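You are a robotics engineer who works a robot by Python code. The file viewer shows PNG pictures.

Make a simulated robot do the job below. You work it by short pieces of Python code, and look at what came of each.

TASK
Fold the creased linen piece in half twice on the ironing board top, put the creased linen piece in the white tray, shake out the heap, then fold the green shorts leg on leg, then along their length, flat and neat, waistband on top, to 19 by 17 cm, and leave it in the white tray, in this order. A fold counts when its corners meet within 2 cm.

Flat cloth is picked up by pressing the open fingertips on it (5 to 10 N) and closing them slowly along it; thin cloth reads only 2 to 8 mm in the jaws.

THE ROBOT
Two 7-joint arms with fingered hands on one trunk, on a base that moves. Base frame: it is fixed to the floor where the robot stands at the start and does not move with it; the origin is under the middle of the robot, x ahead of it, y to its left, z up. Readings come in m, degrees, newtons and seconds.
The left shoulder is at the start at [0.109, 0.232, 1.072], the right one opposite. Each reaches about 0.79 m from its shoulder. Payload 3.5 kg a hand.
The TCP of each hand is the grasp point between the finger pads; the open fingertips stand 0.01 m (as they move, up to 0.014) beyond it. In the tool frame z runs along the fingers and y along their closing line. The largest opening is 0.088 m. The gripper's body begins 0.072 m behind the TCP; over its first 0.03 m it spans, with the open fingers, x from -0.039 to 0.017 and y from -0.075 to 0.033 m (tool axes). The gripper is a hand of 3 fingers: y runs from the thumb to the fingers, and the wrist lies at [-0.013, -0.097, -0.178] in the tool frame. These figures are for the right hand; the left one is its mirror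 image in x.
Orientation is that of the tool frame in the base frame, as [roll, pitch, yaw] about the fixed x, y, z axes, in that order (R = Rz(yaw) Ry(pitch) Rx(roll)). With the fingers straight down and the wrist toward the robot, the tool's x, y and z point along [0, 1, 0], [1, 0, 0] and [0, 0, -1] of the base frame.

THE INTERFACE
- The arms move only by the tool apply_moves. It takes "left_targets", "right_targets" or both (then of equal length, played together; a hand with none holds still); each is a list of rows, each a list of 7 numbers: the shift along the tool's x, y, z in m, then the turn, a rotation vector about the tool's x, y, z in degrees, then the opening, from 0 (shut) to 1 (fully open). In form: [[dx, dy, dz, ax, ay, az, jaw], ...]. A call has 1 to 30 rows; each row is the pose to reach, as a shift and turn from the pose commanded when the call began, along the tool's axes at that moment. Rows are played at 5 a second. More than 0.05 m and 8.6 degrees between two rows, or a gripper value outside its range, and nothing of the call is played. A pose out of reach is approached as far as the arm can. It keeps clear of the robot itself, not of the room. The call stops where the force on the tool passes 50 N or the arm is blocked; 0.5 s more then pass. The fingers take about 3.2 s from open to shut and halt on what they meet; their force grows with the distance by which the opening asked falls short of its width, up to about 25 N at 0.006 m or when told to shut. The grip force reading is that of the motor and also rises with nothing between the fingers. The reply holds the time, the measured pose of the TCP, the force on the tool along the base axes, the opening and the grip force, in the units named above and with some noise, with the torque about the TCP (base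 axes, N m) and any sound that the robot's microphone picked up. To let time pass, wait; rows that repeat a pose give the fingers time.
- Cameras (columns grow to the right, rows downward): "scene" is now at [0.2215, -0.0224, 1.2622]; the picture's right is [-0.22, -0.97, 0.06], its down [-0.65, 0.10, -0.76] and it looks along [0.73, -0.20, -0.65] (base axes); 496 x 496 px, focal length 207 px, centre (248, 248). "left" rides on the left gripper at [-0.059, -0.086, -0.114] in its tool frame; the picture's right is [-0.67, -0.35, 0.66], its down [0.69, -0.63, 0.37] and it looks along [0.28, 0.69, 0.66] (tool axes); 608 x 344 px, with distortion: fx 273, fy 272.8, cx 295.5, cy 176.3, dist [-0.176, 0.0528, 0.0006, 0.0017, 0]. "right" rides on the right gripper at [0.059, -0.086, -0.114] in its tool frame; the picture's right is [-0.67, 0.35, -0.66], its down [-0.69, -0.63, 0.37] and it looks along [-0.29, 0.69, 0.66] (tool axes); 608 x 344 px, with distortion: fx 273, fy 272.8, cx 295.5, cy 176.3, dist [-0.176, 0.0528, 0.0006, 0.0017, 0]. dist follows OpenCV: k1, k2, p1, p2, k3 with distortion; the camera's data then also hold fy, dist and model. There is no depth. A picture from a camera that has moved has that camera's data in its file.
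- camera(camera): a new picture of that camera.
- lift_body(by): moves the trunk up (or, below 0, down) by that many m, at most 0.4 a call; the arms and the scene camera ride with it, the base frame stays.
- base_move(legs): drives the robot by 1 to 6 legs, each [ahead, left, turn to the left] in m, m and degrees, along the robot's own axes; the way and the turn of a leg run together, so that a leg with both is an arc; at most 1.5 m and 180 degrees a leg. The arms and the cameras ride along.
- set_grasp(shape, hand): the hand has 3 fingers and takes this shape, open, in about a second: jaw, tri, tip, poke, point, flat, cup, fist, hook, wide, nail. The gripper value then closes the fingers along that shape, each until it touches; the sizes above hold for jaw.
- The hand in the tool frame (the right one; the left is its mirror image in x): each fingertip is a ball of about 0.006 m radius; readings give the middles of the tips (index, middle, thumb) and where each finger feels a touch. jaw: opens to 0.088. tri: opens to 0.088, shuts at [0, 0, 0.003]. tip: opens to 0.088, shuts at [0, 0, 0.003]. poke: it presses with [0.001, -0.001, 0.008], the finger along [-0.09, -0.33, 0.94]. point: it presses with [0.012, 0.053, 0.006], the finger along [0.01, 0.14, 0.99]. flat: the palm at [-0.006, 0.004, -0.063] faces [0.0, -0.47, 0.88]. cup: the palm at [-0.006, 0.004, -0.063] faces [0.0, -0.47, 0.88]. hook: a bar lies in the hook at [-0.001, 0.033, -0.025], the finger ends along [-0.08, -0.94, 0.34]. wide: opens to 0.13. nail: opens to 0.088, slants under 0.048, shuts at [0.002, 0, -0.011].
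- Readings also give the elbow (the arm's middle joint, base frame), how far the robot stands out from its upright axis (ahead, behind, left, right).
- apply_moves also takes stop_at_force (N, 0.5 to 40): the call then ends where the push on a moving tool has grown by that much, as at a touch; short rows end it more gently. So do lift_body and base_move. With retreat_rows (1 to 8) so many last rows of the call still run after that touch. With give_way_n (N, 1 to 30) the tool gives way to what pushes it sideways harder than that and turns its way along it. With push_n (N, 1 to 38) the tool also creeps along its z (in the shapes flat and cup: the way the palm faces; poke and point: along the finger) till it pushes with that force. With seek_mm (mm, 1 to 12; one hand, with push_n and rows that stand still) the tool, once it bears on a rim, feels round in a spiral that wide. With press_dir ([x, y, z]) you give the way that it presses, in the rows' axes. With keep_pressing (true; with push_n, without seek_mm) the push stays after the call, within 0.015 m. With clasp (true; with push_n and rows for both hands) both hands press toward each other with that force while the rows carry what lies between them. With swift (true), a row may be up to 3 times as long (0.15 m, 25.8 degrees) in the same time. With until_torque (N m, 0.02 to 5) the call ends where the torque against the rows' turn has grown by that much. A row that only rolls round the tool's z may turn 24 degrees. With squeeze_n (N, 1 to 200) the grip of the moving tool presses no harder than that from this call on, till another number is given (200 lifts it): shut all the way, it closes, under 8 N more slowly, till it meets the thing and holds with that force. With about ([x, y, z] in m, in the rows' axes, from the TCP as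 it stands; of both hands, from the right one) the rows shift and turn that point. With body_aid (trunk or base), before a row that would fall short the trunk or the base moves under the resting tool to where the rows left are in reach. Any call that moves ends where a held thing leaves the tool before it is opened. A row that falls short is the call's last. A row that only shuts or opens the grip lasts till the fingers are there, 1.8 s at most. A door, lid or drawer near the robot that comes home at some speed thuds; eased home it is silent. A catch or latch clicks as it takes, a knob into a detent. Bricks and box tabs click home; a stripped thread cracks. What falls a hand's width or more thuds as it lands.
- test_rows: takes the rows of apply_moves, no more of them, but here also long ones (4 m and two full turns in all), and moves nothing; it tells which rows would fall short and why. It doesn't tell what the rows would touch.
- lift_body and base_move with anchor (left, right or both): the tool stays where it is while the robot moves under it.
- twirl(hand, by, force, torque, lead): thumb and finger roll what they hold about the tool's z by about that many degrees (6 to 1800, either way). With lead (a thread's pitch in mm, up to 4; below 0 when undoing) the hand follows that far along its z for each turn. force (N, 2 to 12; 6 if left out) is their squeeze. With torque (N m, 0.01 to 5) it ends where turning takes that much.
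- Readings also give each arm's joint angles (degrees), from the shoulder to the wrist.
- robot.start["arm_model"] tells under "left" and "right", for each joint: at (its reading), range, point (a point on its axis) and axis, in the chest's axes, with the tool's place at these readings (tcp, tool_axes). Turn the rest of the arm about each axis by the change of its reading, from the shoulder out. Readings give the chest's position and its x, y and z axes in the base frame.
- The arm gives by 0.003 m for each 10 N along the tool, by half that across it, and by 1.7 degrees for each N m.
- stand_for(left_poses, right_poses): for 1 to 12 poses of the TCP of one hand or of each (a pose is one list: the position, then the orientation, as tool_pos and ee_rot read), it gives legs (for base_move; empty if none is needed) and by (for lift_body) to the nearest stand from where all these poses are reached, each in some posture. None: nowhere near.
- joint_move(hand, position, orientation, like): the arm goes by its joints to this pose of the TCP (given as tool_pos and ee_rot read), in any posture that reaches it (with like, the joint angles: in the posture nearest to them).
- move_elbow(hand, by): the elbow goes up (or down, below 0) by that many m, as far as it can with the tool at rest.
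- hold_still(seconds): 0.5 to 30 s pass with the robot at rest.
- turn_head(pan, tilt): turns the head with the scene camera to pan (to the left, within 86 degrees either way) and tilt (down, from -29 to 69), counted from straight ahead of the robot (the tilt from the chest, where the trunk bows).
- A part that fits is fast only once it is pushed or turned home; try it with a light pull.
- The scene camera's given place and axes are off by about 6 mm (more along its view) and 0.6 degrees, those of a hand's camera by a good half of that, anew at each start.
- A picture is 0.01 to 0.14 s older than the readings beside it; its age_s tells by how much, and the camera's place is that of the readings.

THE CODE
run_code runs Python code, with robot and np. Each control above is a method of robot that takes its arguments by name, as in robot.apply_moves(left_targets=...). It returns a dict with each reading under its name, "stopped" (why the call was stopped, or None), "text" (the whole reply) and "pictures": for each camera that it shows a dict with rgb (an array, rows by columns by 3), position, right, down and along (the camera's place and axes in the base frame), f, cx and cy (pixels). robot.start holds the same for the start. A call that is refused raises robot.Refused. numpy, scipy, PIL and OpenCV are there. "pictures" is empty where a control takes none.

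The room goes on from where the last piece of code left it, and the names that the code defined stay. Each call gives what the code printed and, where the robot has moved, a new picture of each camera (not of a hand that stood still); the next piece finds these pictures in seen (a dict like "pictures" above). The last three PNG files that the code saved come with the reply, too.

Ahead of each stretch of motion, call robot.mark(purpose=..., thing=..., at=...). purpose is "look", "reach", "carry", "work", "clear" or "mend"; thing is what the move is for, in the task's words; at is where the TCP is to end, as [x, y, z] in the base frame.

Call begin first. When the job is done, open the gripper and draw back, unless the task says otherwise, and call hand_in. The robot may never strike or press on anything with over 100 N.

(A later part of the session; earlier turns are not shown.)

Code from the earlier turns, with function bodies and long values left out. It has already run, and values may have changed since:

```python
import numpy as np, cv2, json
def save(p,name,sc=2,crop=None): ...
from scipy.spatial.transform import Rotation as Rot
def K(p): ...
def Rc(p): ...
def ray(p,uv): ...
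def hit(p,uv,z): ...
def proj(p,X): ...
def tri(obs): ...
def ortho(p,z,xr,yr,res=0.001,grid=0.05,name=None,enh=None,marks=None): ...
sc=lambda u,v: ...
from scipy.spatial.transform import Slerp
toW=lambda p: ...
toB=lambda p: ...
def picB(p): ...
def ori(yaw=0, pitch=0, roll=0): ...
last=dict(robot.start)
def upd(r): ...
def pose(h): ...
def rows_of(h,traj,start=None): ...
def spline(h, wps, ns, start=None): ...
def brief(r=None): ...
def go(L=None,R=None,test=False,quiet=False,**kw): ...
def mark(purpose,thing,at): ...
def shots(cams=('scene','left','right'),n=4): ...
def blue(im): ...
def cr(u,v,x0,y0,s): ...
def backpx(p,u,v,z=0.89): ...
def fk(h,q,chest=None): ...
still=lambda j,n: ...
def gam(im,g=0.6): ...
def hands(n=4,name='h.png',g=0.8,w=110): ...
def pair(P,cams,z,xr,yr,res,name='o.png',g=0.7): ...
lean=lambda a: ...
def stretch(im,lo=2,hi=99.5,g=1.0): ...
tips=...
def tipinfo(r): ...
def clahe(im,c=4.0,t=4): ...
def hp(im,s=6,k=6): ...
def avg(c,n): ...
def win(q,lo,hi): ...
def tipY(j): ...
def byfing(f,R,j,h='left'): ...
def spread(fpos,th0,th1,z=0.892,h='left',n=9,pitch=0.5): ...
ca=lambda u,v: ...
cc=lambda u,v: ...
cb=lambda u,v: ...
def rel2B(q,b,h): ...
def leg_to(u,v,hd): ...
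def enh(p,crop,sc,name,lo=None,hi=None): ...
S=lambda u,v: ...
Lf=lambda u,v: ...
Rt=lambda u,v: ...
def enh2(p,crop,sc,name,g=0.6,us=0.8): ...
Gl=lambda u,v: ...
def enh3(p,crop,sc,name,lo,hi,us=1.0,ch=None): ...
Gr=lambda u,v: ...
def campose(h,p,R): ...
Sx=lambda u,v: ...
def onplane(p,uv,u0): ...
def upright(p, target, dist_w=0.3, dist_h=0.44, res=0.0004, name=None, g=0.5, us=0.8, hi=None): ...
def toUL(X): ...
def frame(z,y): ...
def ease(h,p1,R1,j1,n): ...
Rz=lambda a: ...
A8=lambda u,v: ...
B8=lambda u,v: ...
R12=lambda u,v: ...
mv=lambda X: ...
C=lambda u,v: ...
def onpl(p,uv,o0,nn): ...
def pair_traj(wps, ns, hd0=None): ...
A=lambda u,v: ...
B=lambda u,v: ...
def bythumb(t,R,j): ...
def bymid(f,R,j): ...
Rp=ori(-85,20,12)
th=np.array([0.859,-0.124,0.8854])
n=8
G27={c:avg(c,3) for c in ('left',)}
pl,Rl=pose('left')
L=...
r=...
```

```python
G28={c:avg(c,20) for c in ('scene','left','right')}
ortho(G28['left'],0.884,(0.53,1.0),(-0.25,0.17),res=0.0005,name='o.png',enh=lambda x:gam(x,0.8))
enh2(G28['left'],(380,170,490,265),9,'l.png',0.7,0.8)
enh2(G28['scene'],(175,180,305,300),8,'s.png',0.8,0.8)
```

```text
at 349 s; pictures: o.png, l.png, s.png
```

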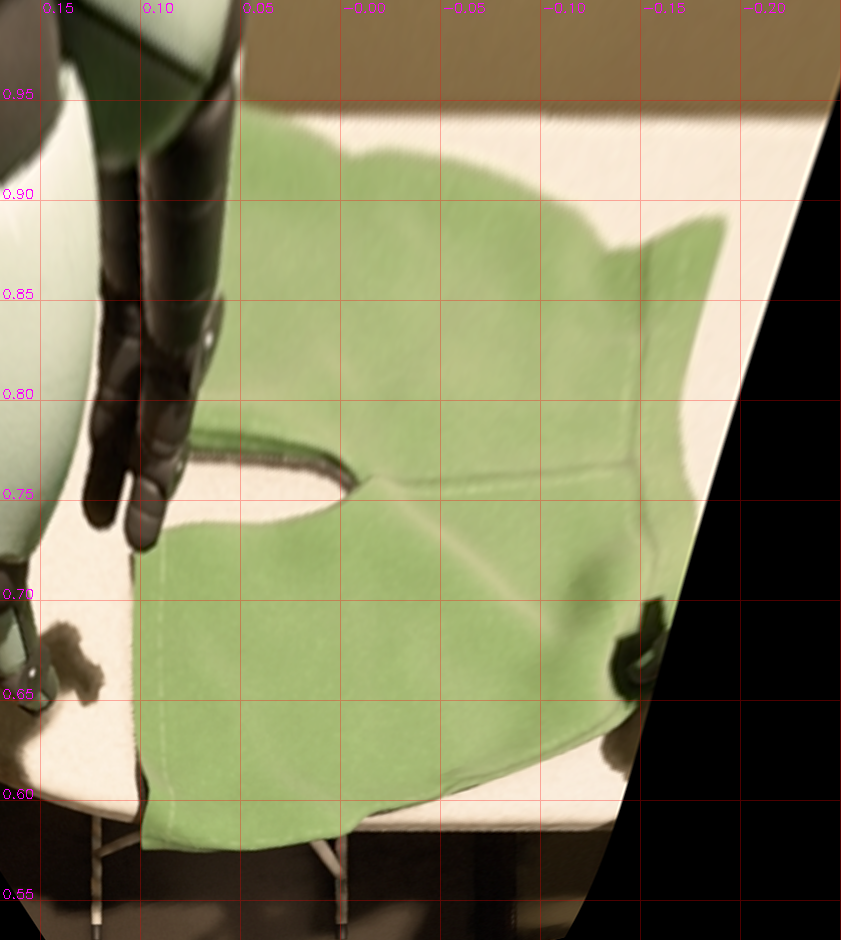

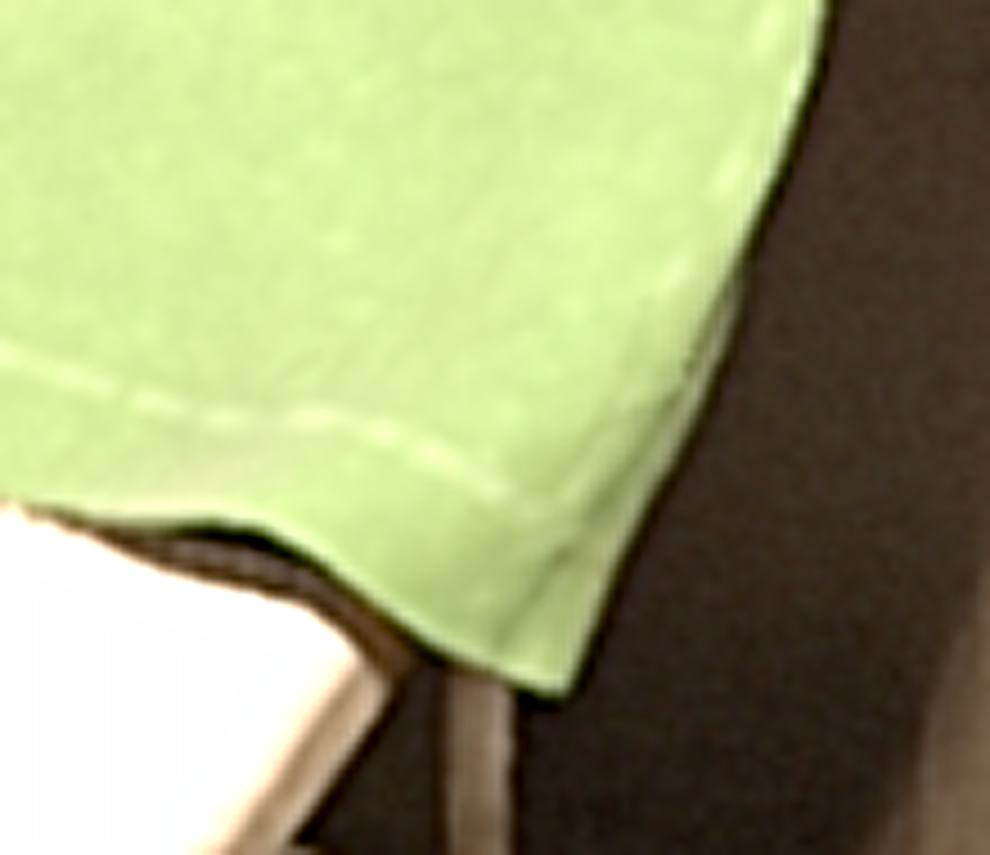

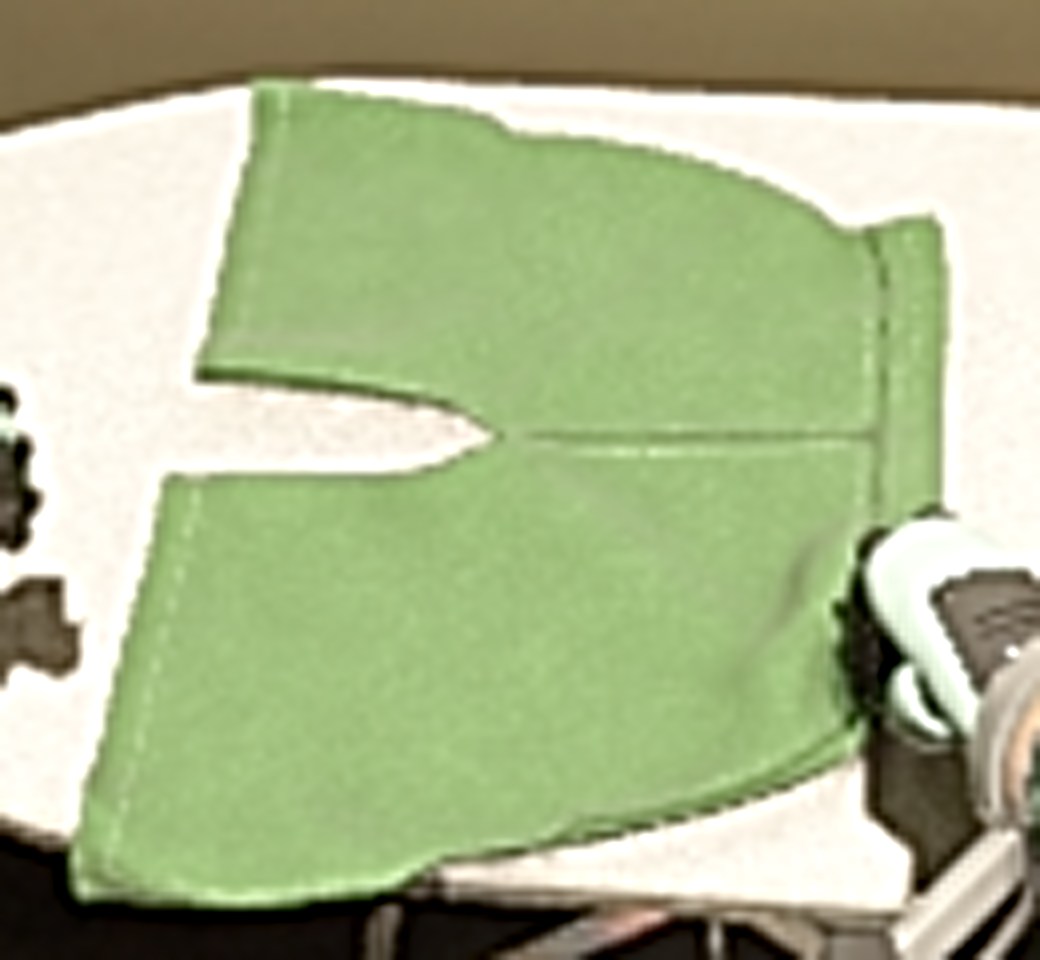

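```python
A=lambda u,v:(G28['left'],(u/2-.25,v/2-.25)); B=lambda u,v:(G28['scene'],np.array(cr(u,v,175,180,8))); C=lambda u,v:(G28['right'],(u/2-.25,v/2-.25))
X,e=tri([A(657,208),C(465,107)]); print('crotch LR',X,e,'scene resid',proj(G28['scene'],[X])[0]-B(497,435)[1])
for z in (0.882,0.886): print(z,'L',hit(*A(657,208),z).round(4),'R',hit(*C(465,107),z).round(4),'S',hit(*B(497,435),z).round(4))
# scene offset from the hands' fingertips is about (+4,-2) px
Bc=lambda u,v:(G28['scene'],np.array(cr(u,v,175,180,8))-[3.5,-1.5])
print('crotch S corr',hit(*Bc(497,435),0.883).round(4))
print('far hem corner',tri([Bc(255,83),C(520,10)]))
print('far waist corner',tri([Bc(935,215),A(630,29)]))
print('far waist seam',tri([Bc(868,230),A(622,62)]))
print('junction',tri([Bc(878,435),A(725,46)]))
print('near hem corner',tri([Bc(80,895),(G28['left'],cr(565,695,380,170,9))]))
print('near hem seam',tri([Bc(76,850),(G28['left'],cr(480,660,380,170,9))]))
print('near inner hem',hit(*Bc(165,478),0.885).round(4),'far inner hem',hit(*Bc(198,372),0.885).round(4))
print(G28['scene']['position'],G28['left']['position'],G28['right']['position'])
```

```text
crotch LR [ 0.7494 -0.0074  0.8944] [array([-1.5, -1.6]), array([-2.9,  0.7])] scene resid [-5.917647    2.71862535]
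0.882 L [ 0.7596 -0.0125  0.882 ] R [0.7849 0.0107 0.882 ] S [ 0.7705 -0.0215  0.882 ]
0.886 L [ 0.7551 -0.0102  0.886 ] R [0.7755 0.0054 0.886 ] S [ 0.7673 -0.022   0.886 ]
crotch S corr [ 0.7633 -0.0119  0.883 ]
far hem corner (array([0.9209, 0.107 , 0.908 ]), [array([-0.2,  0.1]), array([0.5, 0.2])])
far waist corner (array([ 0.8719, -0.1742,  0.8974]), [array([0.2, 0.7]), array([-1.3, -0. ])])
far waist seam (array([ 0.8747, -0.1489,  0.8863]), [array([0.1, 0.3]), array([-0.6, -0. ])])
junction (array([ 0.7767, -0.1528,  0.8768]), [array([0.1, 0.5]), array([-1. , -0.1])])
near hem corner (array([0.579 , 0.0983, 0.8721]), [array([-0. ,  0.1]), array([-0.3, -0.2])])
near hem seam (array([0.5854, 0.0986, 0.8855]), [array([-0.4,  1.2]), array([-3.4, -2.3])])
near inner hem [0.7333 0.1049 0.885 ] far inner hem [0.7838 0.1043 0.885 ]
[ 0.38757527 -0.08924345  1.36      ] [0.51490311 0.11384377 1.0983    ] [ 0.53183947 -0.13046008  0.9893    ]
at 349 s; pictures: none, as the robot has not moved
```

```python
Fp=np.array([0.5995,0.079,0.8895]); Rh=ori(-38,30,0)
mark('reach','green shorts (near leg, outer hem corner)',Fp)
L=spline('left',[byfing(Fp+[-0.004,0.012,0.035],ori(-36,22,0),0.5),byfing(Fp+[0,0,0.006],Rh,0.48),byfing(Fp,Rh,0.48)],[4,3,2])
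r=go(L=L,test=True)
if 'every row' in r['text']:
    r=go(L=L); print(np.round(tips('left'),4)); tipinfo(r)
    G29={c:avg(c,6) for c in ('left',)}
    enh2(G29['left'],(220,120,420,320),5,'l.png',0.5,0.6)
```

```text
left hand would fall short: row 1, 2, 3, 4, 5, 6, 7, 8, 9 (row 1: joint 4 at its end (1 is at the shoulder); short by 0.028 m and 6.0 degrees; another posture of the arm reaches the last pose; with body_aid the robot looks for a place from which the rows are in reach)
left fingertips at the last pose, as now bent (base frame): [[0.561, 0.208, 0.889], [0.566, 0.221, 0.89], [0.517, 0.233, 0.862]]
at 349 s; pictures: scene
```

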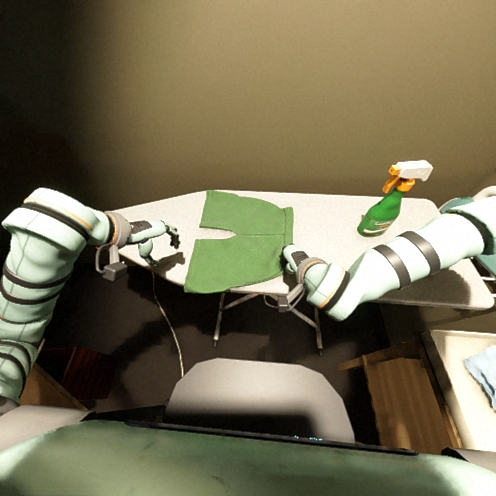

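```python
_,_,pts=fk('left',last['left_joint angles']); print(pts.round(3))
def tst(L=None,R=None):
    a={}
    if L is not None: a['left_targets']=rows_of('left',L)
    if R is not None: a['right_targets']=rows_of('right',R)
    t=robot.test_rows(**a)['text']; return t.split('left fingertips')[0].split('right fingertips')[0][:260].replace('\n',' | ')
for y,pt in ((-45,30),(-52,30),(-52,22),(-60,28)):
    L=spline('left',[byfing(Fp+[0.02,0.015,0.04],ori(y,pt*0.4,0),0.5),byfing(Fp+[0.003,0,0.008],ori(y,pt*0.9),0.48),byfing(Fp,ori(y,pt),0.48)],[4,3,2])
    print(y,pt,tst(L))
```

```text
[[0.295 0.078 1.164]
 [0.303 0.145 1.165]
 [0.326 0.207 1.104]
 [0.407 0.35  0.969]
 [0.467 0.303 1.028]
 [0.536 0.182 1.164]
 [0.565 0.167 1.12 ]]
-45 30 left hand would fall short: row 1, 2, 3 (row 1: joint 4 at its end (1 is at the shoulder); short by 0.016 m and 5.0 degrees; another posture of the arm reaches the last pose; with body_aid the robot looks for a place from which the rows are in reach) | 
-52 30 every row is in reach | 
-52 22 every row is in reach | 
-60 28 every row is in reach |
at 349 s; pictures: scene
```

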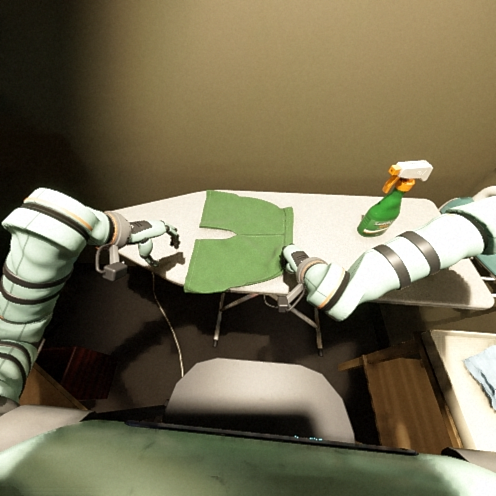

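```python
def fold1(pl0,Rl0,pr0,Rr0,ple,Rle,pre_,Rre,n=16,HL=0.15,HR=0.095):
    sl=Slerp([0,1],Rot.from_matrix([Rl0,Rle])); sr=Slerp([0,1],Rot.from_matrix([Rr0,Rre])); L=[];R=[]
    for i in range(1,n+1):
        s=i/n; s=0.6*s+0.4*(0.5-0.5*np.cos(np.pi*s)); a=np.pi*s; w=0.5-0.5*np.cos(a); sn=np.sin(a)*(1-0.12*w)
        L.append((pl0+(ple-pl0)*w+[0,0,HL*sn],sl(s).as_matrix(),0)); R.append((pr0+(pre_-pr0)*w+[0,0,HR*sn],sr(s).as_matrix(),0))
    return L,R
Rh=ori(-45,30,0)
La=spline('left',[byfing(Fp+[0.02,0.015,0.04],ori(-52,12,0),0.5),byfing(Fp+[0.003,0,0.008],ori(-48,27),0.48),byfing(Fp,Rh,0.48)],[4,3,2])
pr,Rr=pose('right'); c1=byfing(Fp,ori(-45,12),0)
Lf_,Rf_=fold1(c1[0],c1[1],pr,Rr,np.array([0.909,0.085,0.905]),ori(25,0),np.array([0.868,-0.153,0.905]),ori(-10,-5))
Lt=La+[c1]+Lf_; Rt_=[(pr,Rr,0)]*(len(La)+1)+Rf_
print(tst(Lt,Rt_))
```

```text
left hand would fall short: row 11, 12, 13, 14, 15 (row 11: joint 4 at its end (1 is at the shoulder); short by 0.008 m and 1.0 degrees; another posture of the arm reaches the last pose; with body_aid the robot looks for a place from which the rows are in reac
at 349 s; pictures: scene
```

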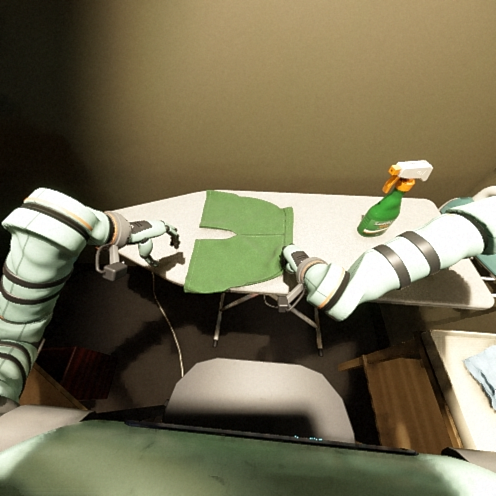

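```python
def fold1(pl0,Rl0,pr0,Rr0,ple,Rle,pre_,Rre,n=18,HL=0.15,HR=0.095):
    sl=Slerp([0,0.12,0.3,1],Rot.from_matrix([Rl0,ori(-48,2),ori(-42,-4),Rle])); sr=Slerp([0,1],Rot.from_matrix([Rr0,Rre])); L=[];R=[]
    for i in range(1,n+1):
        t=i/n; s=0.6*t+0.4*(0.5-0.5*np.cos(np.pi*t)); a=np.pi*s; w=0.5-0.5*np.cos(a); sn=np.sin(a)*(1-0.12*w)
        L.append((pl0+(ple-pl0)*w+[0,0,HL*sn],sl(t).as_matrix(),0)); R.append((pr0+(pre_-pr0)*w+[0,0,HR*sn],sr(t).as_matrix(),0))
    return L,R
Lf_,Rf_=fold1(c1[0],c1[1],pr,Rr,np.array([0.909,0.085,0.905]),ori(25,0),np.array([0.868,-0.153,0.905]),ori(-10,-5))
Lt=La+[c1]+Lf_; Rt_=[(pr,Rr,0)]*(len(La)+1)+Rf_
r=go(L=Lt,R=Rt_,test=True)
```

```text
every row is in reach
left fingertips at the last pose, as now bent (base frame): [[0.887, 0.308, 0.903], [0.878, 0.318, 0.904], [0.839, 0.276, 0.905]]
right fingertips at the last pose, as now bent (base frame): [[0.881, 0.059, 0.902], [0.888, 0.044, 0.901], [0.875, 0.05, 0.904]]
at 349 s; pictures: scene
```

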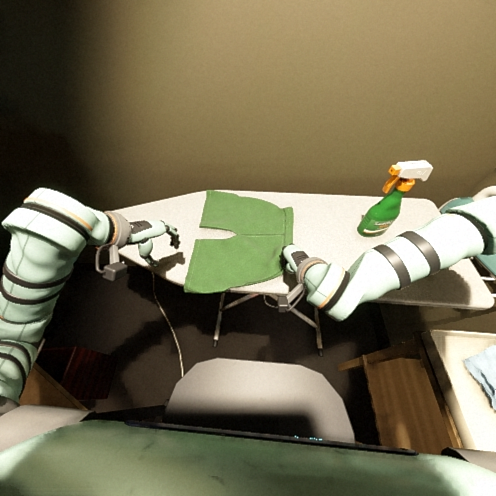

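```python
mark('reach','green shorts (near leg, outer hem corner)',Fp)
r=go(L=La); print(np.round(tips('left'),4)); tipinfo(r)
G29={c:avg(c,6) for c in ('left','scene')}
enh2(G29['left'],(220,120,420,320),5,'l.png',0.5,0.6)
enh2(G29['scene'],(150,250,230,320),10,'s.png',0.6,0.6)
```

```text
t 351.2 stopped None
left [0.5783 0.0931 0.8789] ypr [-45.   30.    0.3] F [ 0.4  0.1 -1.1] gap 0.0428 gf 0.1 elb [0.193 0.213 0.888] q [-17.4, 13.0, 8.5, 138.4, 85.9, -76.8, -23.5]
right [ 0.6564 -0.1515  0.9017] ypr [18.4 14.9 -0.2] F [ 1.4 -0.5 -1.1] gap 0.0 gf 14.3 elb [ 0.599 -0.453  1.18 ] q [90.0, 47.6, -105.4, 136.3, 40.8, -93.5, 139.9]
[[0.5928 0.0721 0.8892]
 [0.6022 0.0817 0.8891]
 [0.5621 0.1093 0.8636]]
{'left_fingertips': [[-0.0046, 0.0268, 0.0036], [0.0088, 0.0267, 0.0037], [0.0, -0.0275, 0.0018]], 'right_fingertips': [[0.0057, 0.0029, 0.003], [-0.0108, 0.0089, 0.0034], [-0.0034, -0.0039, 0.0019]]}
at 351 s; pictures: scene, left, l.png, s.png
```

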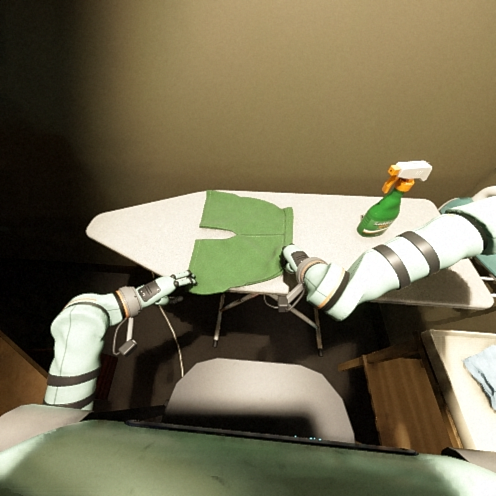

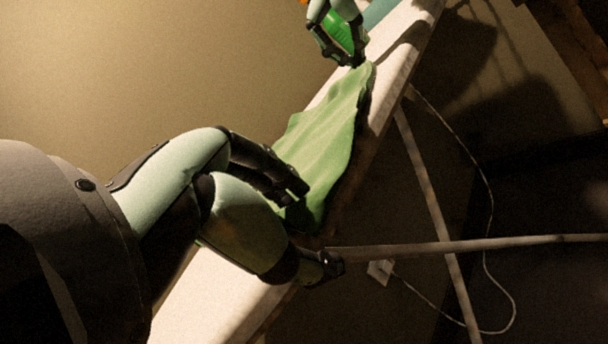

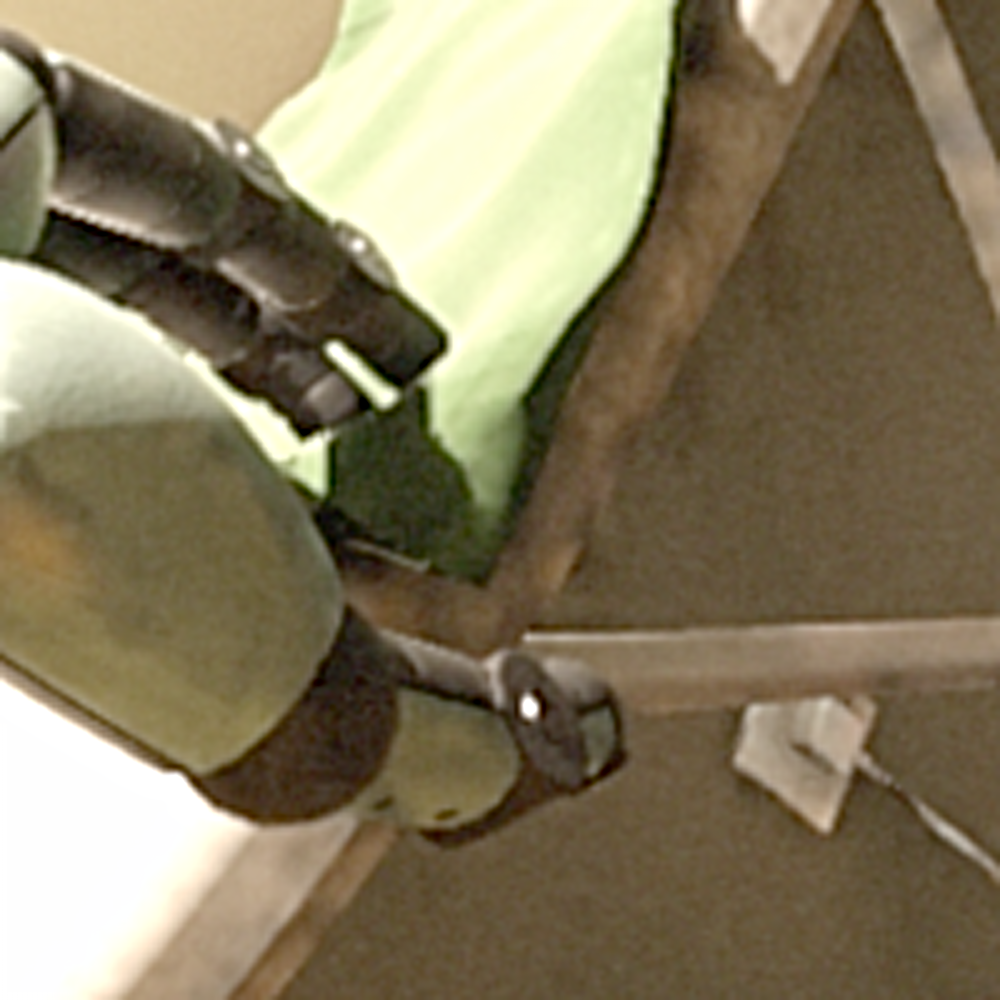

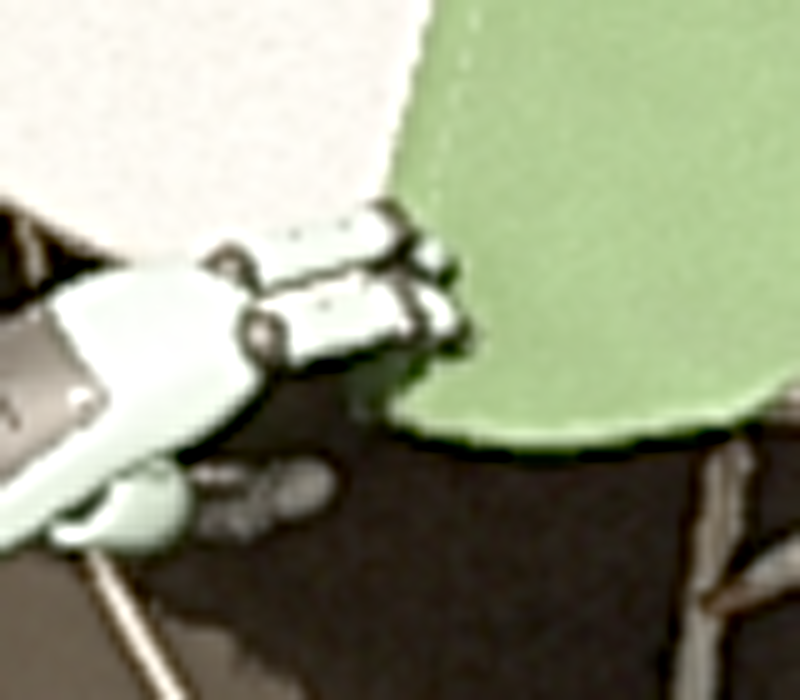

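```python
F0=np.array([0.5975,0.077,0.8895])
seq=[(36,0.44),(42,0.38),(45,0.31),(41,0.24),(34,0.16),(26,0.09),(19,0.03),(14,0.0),(12,0.0)]
L=[(F0-ori(-45,p_)@np.array([0.002,tipY(j),0.003]),ori(-45,p_),j) for p_,j in seq]
for (p_,R_,j) in L: print((p_+R_@np.array([0,-tipY(j),0.0025])).round(4))
print(tst(L))
X=np.array([0.579,0.0983,0.8721]); print(proj(G29['left'],[X]),cr(485,585,220,120,5), tri([(G29['left'],cr(485,585,220,120,5)),(G28['left'],cr(565,695,380,170,9))]))
```

```text
[0.5668 0.1049 0.86  ]
[0.5718 0.0998 0.8593]
[0.576  0.0957 0.8618]
[0.5779 0.0938 0.8678]
[0.5802 0.0915 0.875 ]
[0.5827 0.0889 0.8809]
[0.5856 0.0861 0.8849]
[0.5871 0.0846 0.8868]
[0.587  0.0847 0.8873]
every row is in reach | 
[[308.94534041 240.78951676]] (316.6, 236.6) (array([0.5784, 0.0961, 0.87  ]), [array([-2.6,  3.1]), array([ 2.1, -2.1])])
at 351 s; pictures: scene
```

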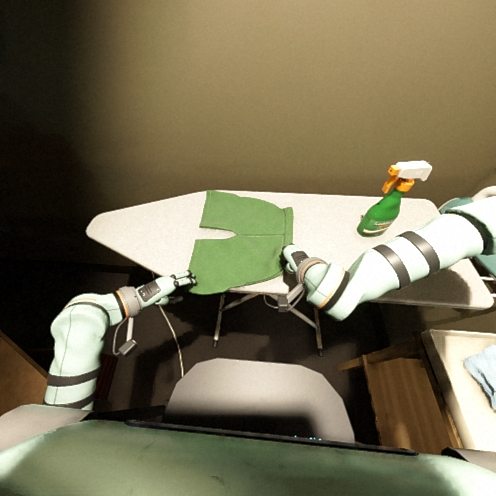

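```python
seq=[(38,0.45),(46,0.39),(53,0.32),(53,0.26),(47,0.19),(39,0.12),(31,0.06),(23,0.0),(16,0.0),(12,0.0)]
L=[(F0-ori(-45,p_)@np.array([0.002,tipY(j),0.003]),ori(-45,p_),j) for p_,j in seq]
for (p_,R_,j) in L: print((p_+R_@np.array([0,-tipY(j),0.0025])).round(4))
t=tst(L); print(t)
if 'every row' in t:
    r=go(L=L,squeeze_n=15); print(np.round(tips('left'),4)); tipinfo(r)
    G30={c:avg(c,6) for c in ('left','scene')}
    enh2(G30['left'],(220,120,420,320),5,'l.png',0.5,0.6)
    enh2(G30['scene'],(150,250,230,320),10,'s.png',0.6,0.6)
```

```text
[0.5671 0.1046 0.8581]
[0.573  0.0987 0.8564]
[0.5786 0.0931 0.8574]
[0.5808 0.0909 0.8616]
[0.5817 0.09   0.8684]
[0.583  0.0886 0.8752]
[0.5849 0.0868 0.8806]
[0.5875 0.0842 0.8849]
[0.5872 0.0845 0.8864]
[0.587  0.0847 0.8873]
every row is in reach | 
t 353.7 stopped None
left [0.5912 0.0802 0.892 ] ypr [-45.   12.2  -0.1] F [1.5 1.5 1. ] gap 0.0 gf 15.1 elb [0.286 0.316 0.917] q [-1.3, 35.4, -5.7, 142.4, 73.3, -86.3, 16.7]
right [ 0.6563 -0.1516  0.9015] ypr [18.4 14.9 -0.2] F [ 1.3  0.5 -1.3] gap 0.0 gf 14.9 elb [ 0.599 -0.453  1.18 ] q [89.9, 47.6, -105.5, 136.3, 40.8, -93.6, 140.0]
[[0.5899 0.0749 0.8898]
 [0.6004 0.0841 0.8878]
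 [0.5862 0.0856 0.8867]]
{'left_fingertips': [[-0.0046, 0.0023, 0.0028], [0.0093, 0.0028, 0.0049], [0.0003, -0.0083, 0.0036]], 'right_fingertips': [[0.0057, 0.0029, 0.003], [-0.0108, 0.0089, 0.0034], [-0.0034, -0.0039, 0.0019]]}
at 354 s; pictures: scene, left, l.png, s.png
```

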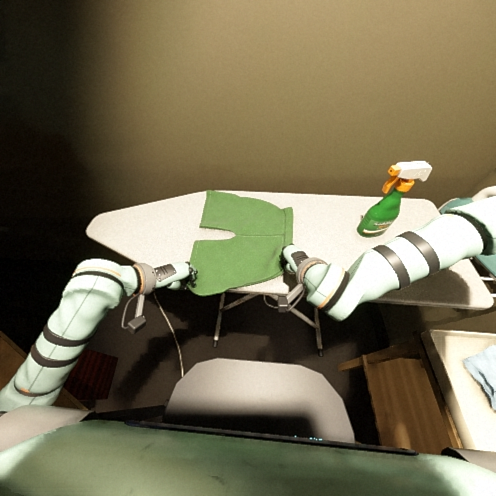

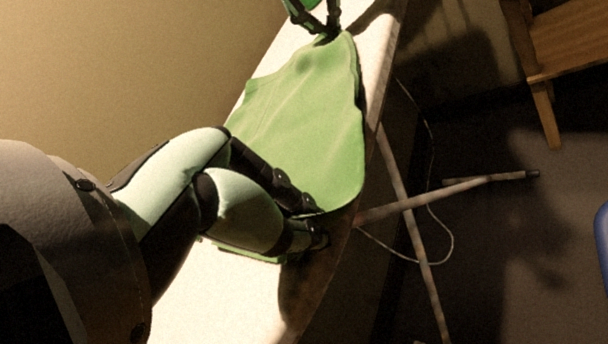

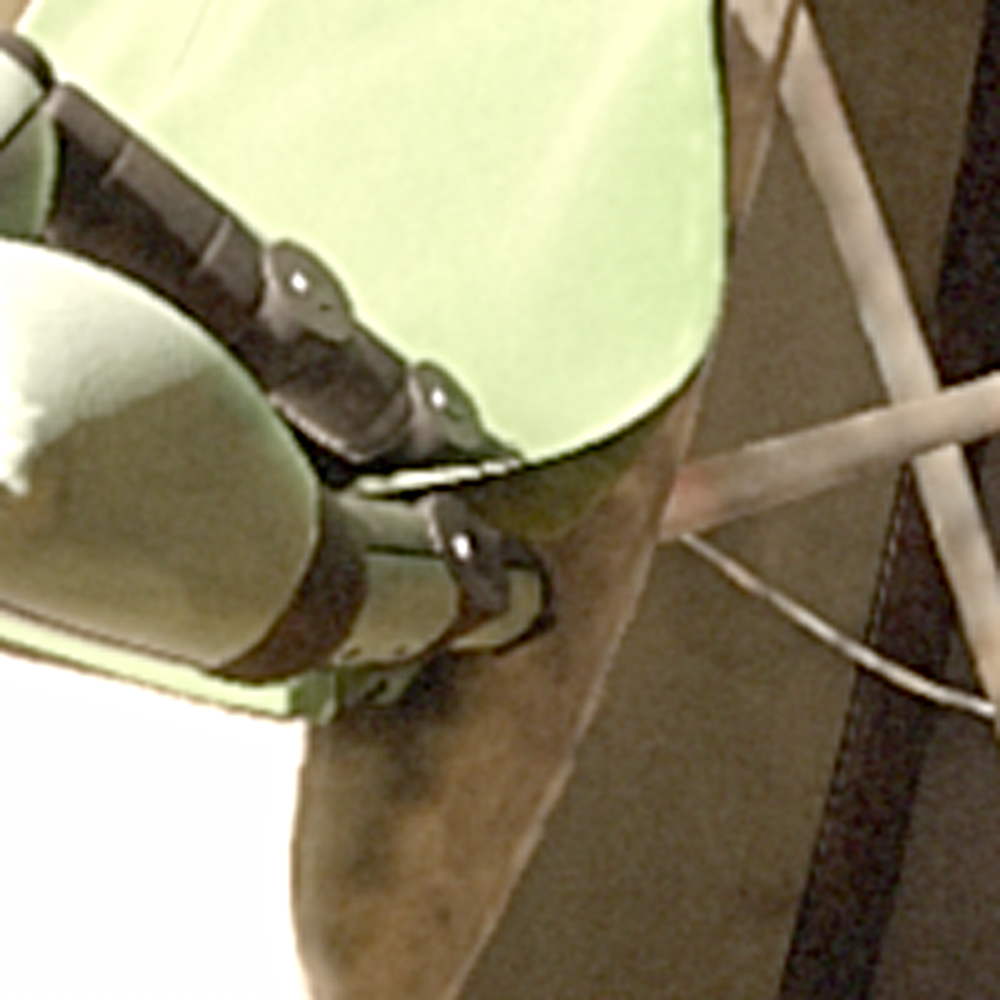

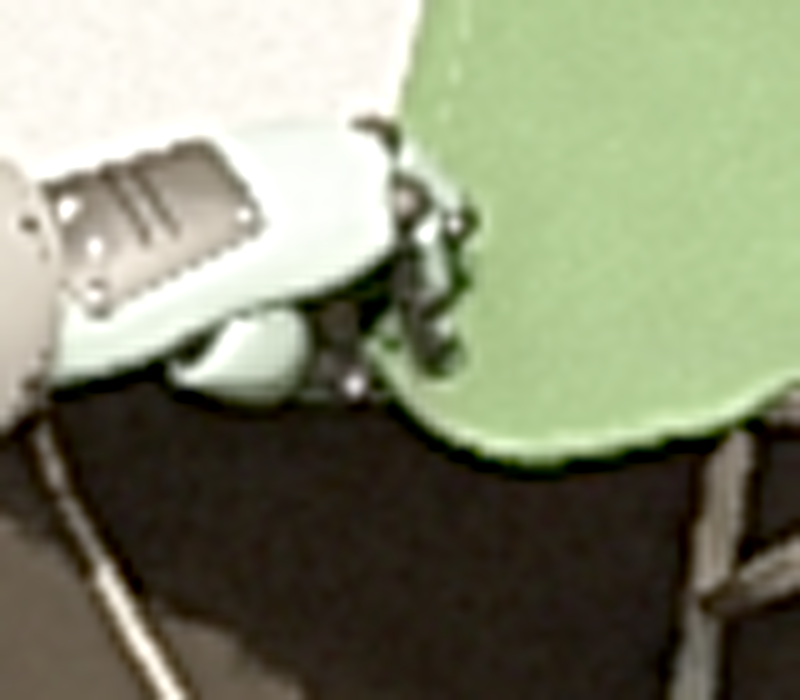

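```python
pl,Rl=pose('left'); pr,Rr=pose('right')
Lf_,Rf_=fold1(pl,Rl,pr,Rr,np.array([0.908,0.084,0.905]),ori(25,0),np.array([0.866,-0.153,0.905]),ori(-10,-5),HL=0.152,HR=0.092)
k=16
t=tst(Lf_[:k],Rf_[:k]); print(t, Lf_[k-1][0],Rf_[k-1][0])
print(np.round([np.linalg.norm(a[0]-b_[0]) for a,b_ in zip(Lf_,Rf_)],3), np.linalg.norm(pl-pr))
if 'every row' in t:
    mark('work','green shorts (fold leg on leg)',Lf_[-1][0])
    r=go(L=Lf_[:k],R=Rf_[:k]); tipinfo(r)
    G31={c:avg(c,8) for c in ('left','scene','right')}
    ortho(G31['scene'],0.886,(0.65,1.02),(-0.3,0.25),res=0.0005,name='o.png',enh=lambda x:gam(x,0.6))
    save(gam(G31['left']['rgb'],0.6),'l.png',2)
    save(gam(G31['right']['rgb'],0.6),'r.png',2)
```

```text
every row is in reach |  [0.90317912 0.08394238 0.93761697] [ 0.86280997 -0.15297884  0.92480832]
[0.241 0.241 0.24  0.24  0.24  0.24  0.24  0.24  0.24  0.24  0.24  0.24
 0.241 0.241 0.241 0.241 0.241 0.241] 0.2409990456412639
t 358.3 stopped None
left [0.9028 0.0848 0.9359] ypr [14.1 -0.6  0.2] F [ 0.3  1.2 -0.1] gap 0.0 gf 15.0 elb [0.574 0.232 1.05 ] q [62.8, 31.4, -35.0, 76.4, 58.6, -101.5, 82.4]
right [ 0.863  -0.1531  0.925 ] ypr [-6.8 -3.   0.6] F [0.1 1.2 0.4] gap 0.0 gf 15.1 elb [ 0.618 -0.384  1.204] q [97.4, 36.1, -95.3, 80.4, 83.3, -72.2, 104.8]
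{'left_fingertips': [[-0.005, 0.0014, 0.003], [0.0077, 0.0023, 0.0052], [0.0011, -0.0091, 0.0035]], 'right_fingertips': [[0.0057, 0.0029, 0.003], [-0.0099, 0.0077, 0.004], [-0.0034, -0.0039, 0.0019]]}
at 358 s; pictures: scene, right, left, o.png, l.png, r.png
```

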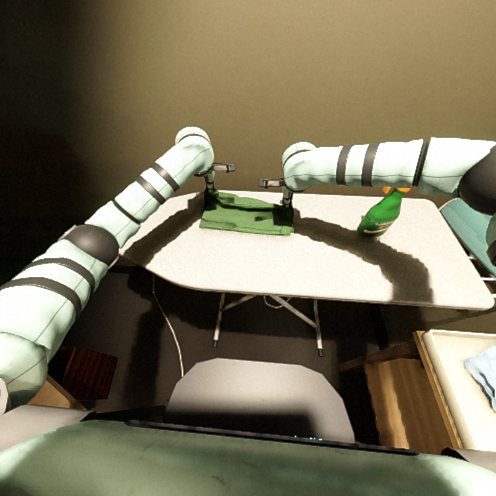

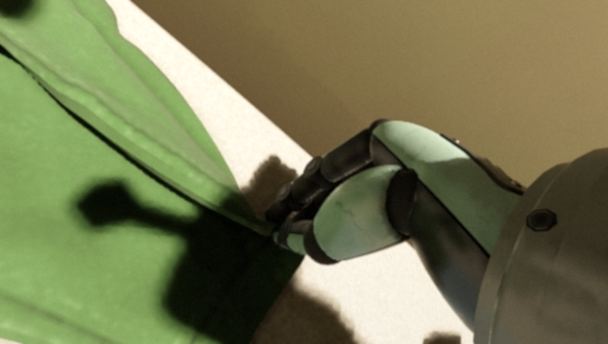

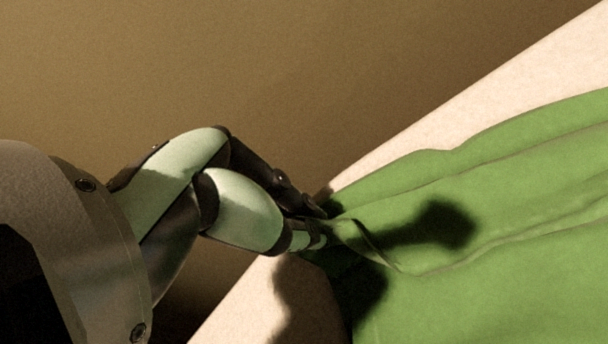

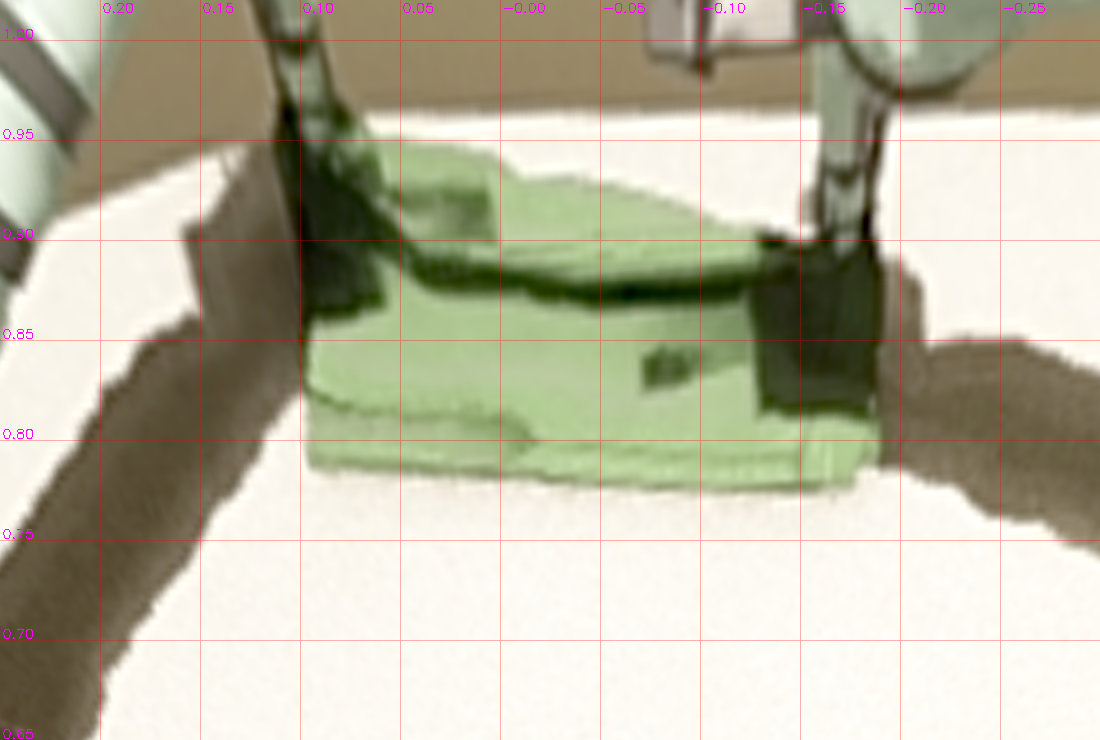

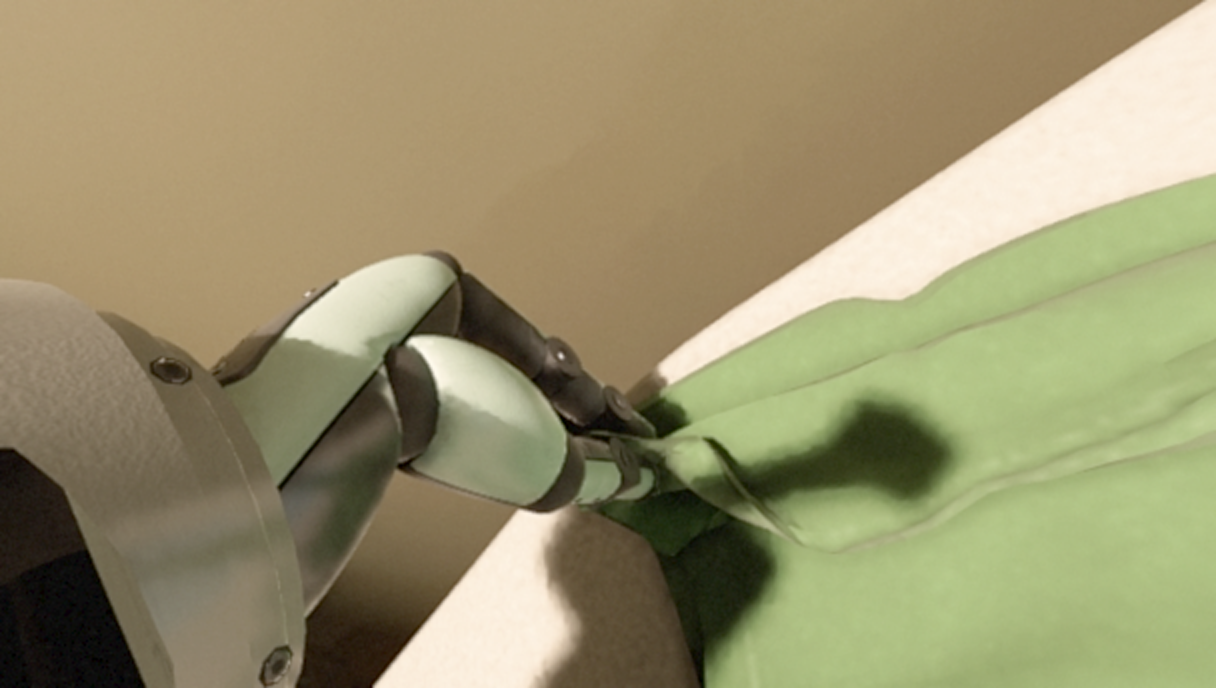

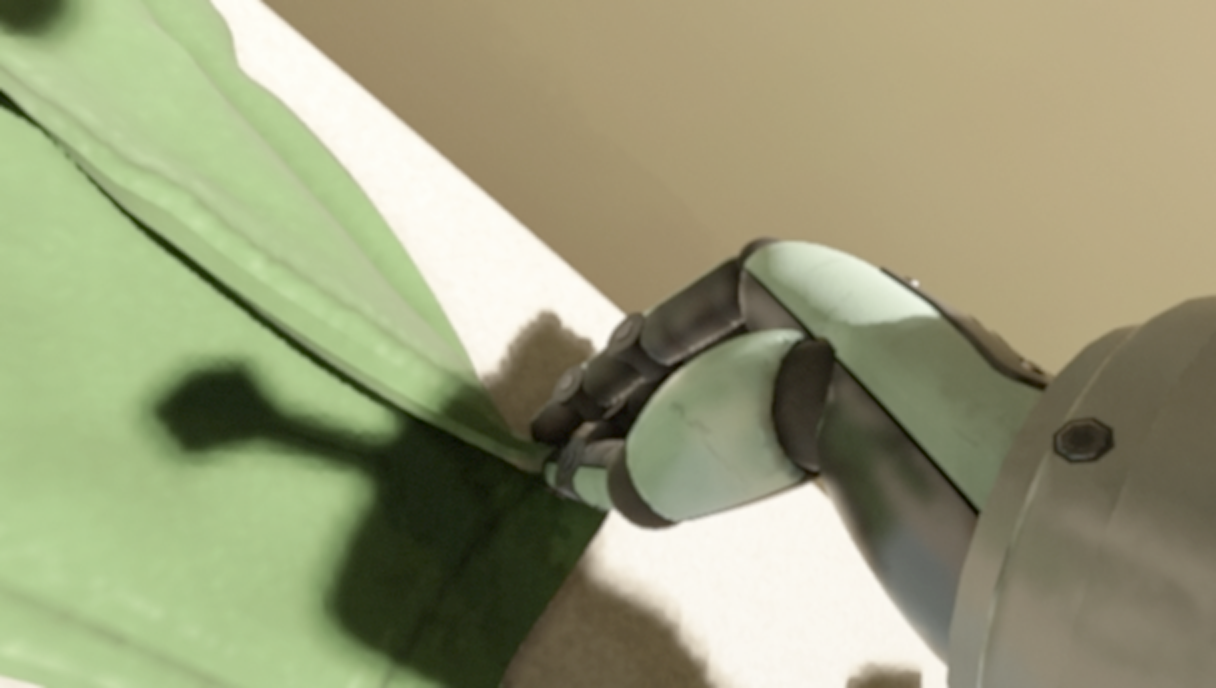

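```python
L=spline('left',[([0.85,0.087,0.995],ori(18,-15),0),([0.79,0.090,1.022],ori(22,-40),0)],[3,4])
R=spline('right',[([0.83,-0.155,0.962],ori(-10,-18),0),([0.79,-0.157,0.978],ori(-15,-40),0)],[3,4])
print(np.round([np.linalg.norm(a[0]-b_[0]) for a,b_ in zip(L,R)],3))
t=tst(L,R); print(t)
if 'every row' in t:
    mark('mend','green shorts (fold leg on leg)',L[-1][0])
    r=go(L=L,R=R); tipinfo(r)
    G32={c:avg(c,5) for c in ('left','scene','right')}
    enh2(G32['scene'],(170,130,330,250),6,'s.png',0.6,0.6)
    save(gam(G32['left']['rgb'],0.6),'l.png',2)
    save(gam(G32['right']['rgb'],0.6),'r.png',2)
```

```text
[0.242 0.244 0.245 0.247 0.248 0.25  0.251]
every row is in reach | 
t 360.4 stopped None
left [0.7909 0.0892 1.0228] ypr [ 22.2 -39.9  -0. ] F [ 0.6  0.7 -2.8] gap 0.0 gf 14.6 elb [0.588 0.266 1.139] q [76.9, 43.4, -42.2, 73.7, 132.2, -143.0, 118.3]
right [ 0.7896 -0.1568  0.9778] ypr [-15.1 -40.   -0. ] F [-1.3 -1.6  3.3] gap 0.0 gf 15.6 elb [ 0.618 -0.38   1.223] q [100.4, 36.5, -89.4, 67.6, 135.8, -97.4, 94.6]
{'left_fingertips': [[-0.0047, 0.0004, 0.0026], [0.009, 0.0014, 0.0056], [0.0011, -0.0091, 0.0035]], 'right_fingertips': [[0.0057, 0.0029, 0.003], [-0.0099, 0.0077, 0.004], [-0.0034, -0.0039, 0.0019]]}
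at 361 s; pictures: scene, right, left, s.png, l.png, r.png
```

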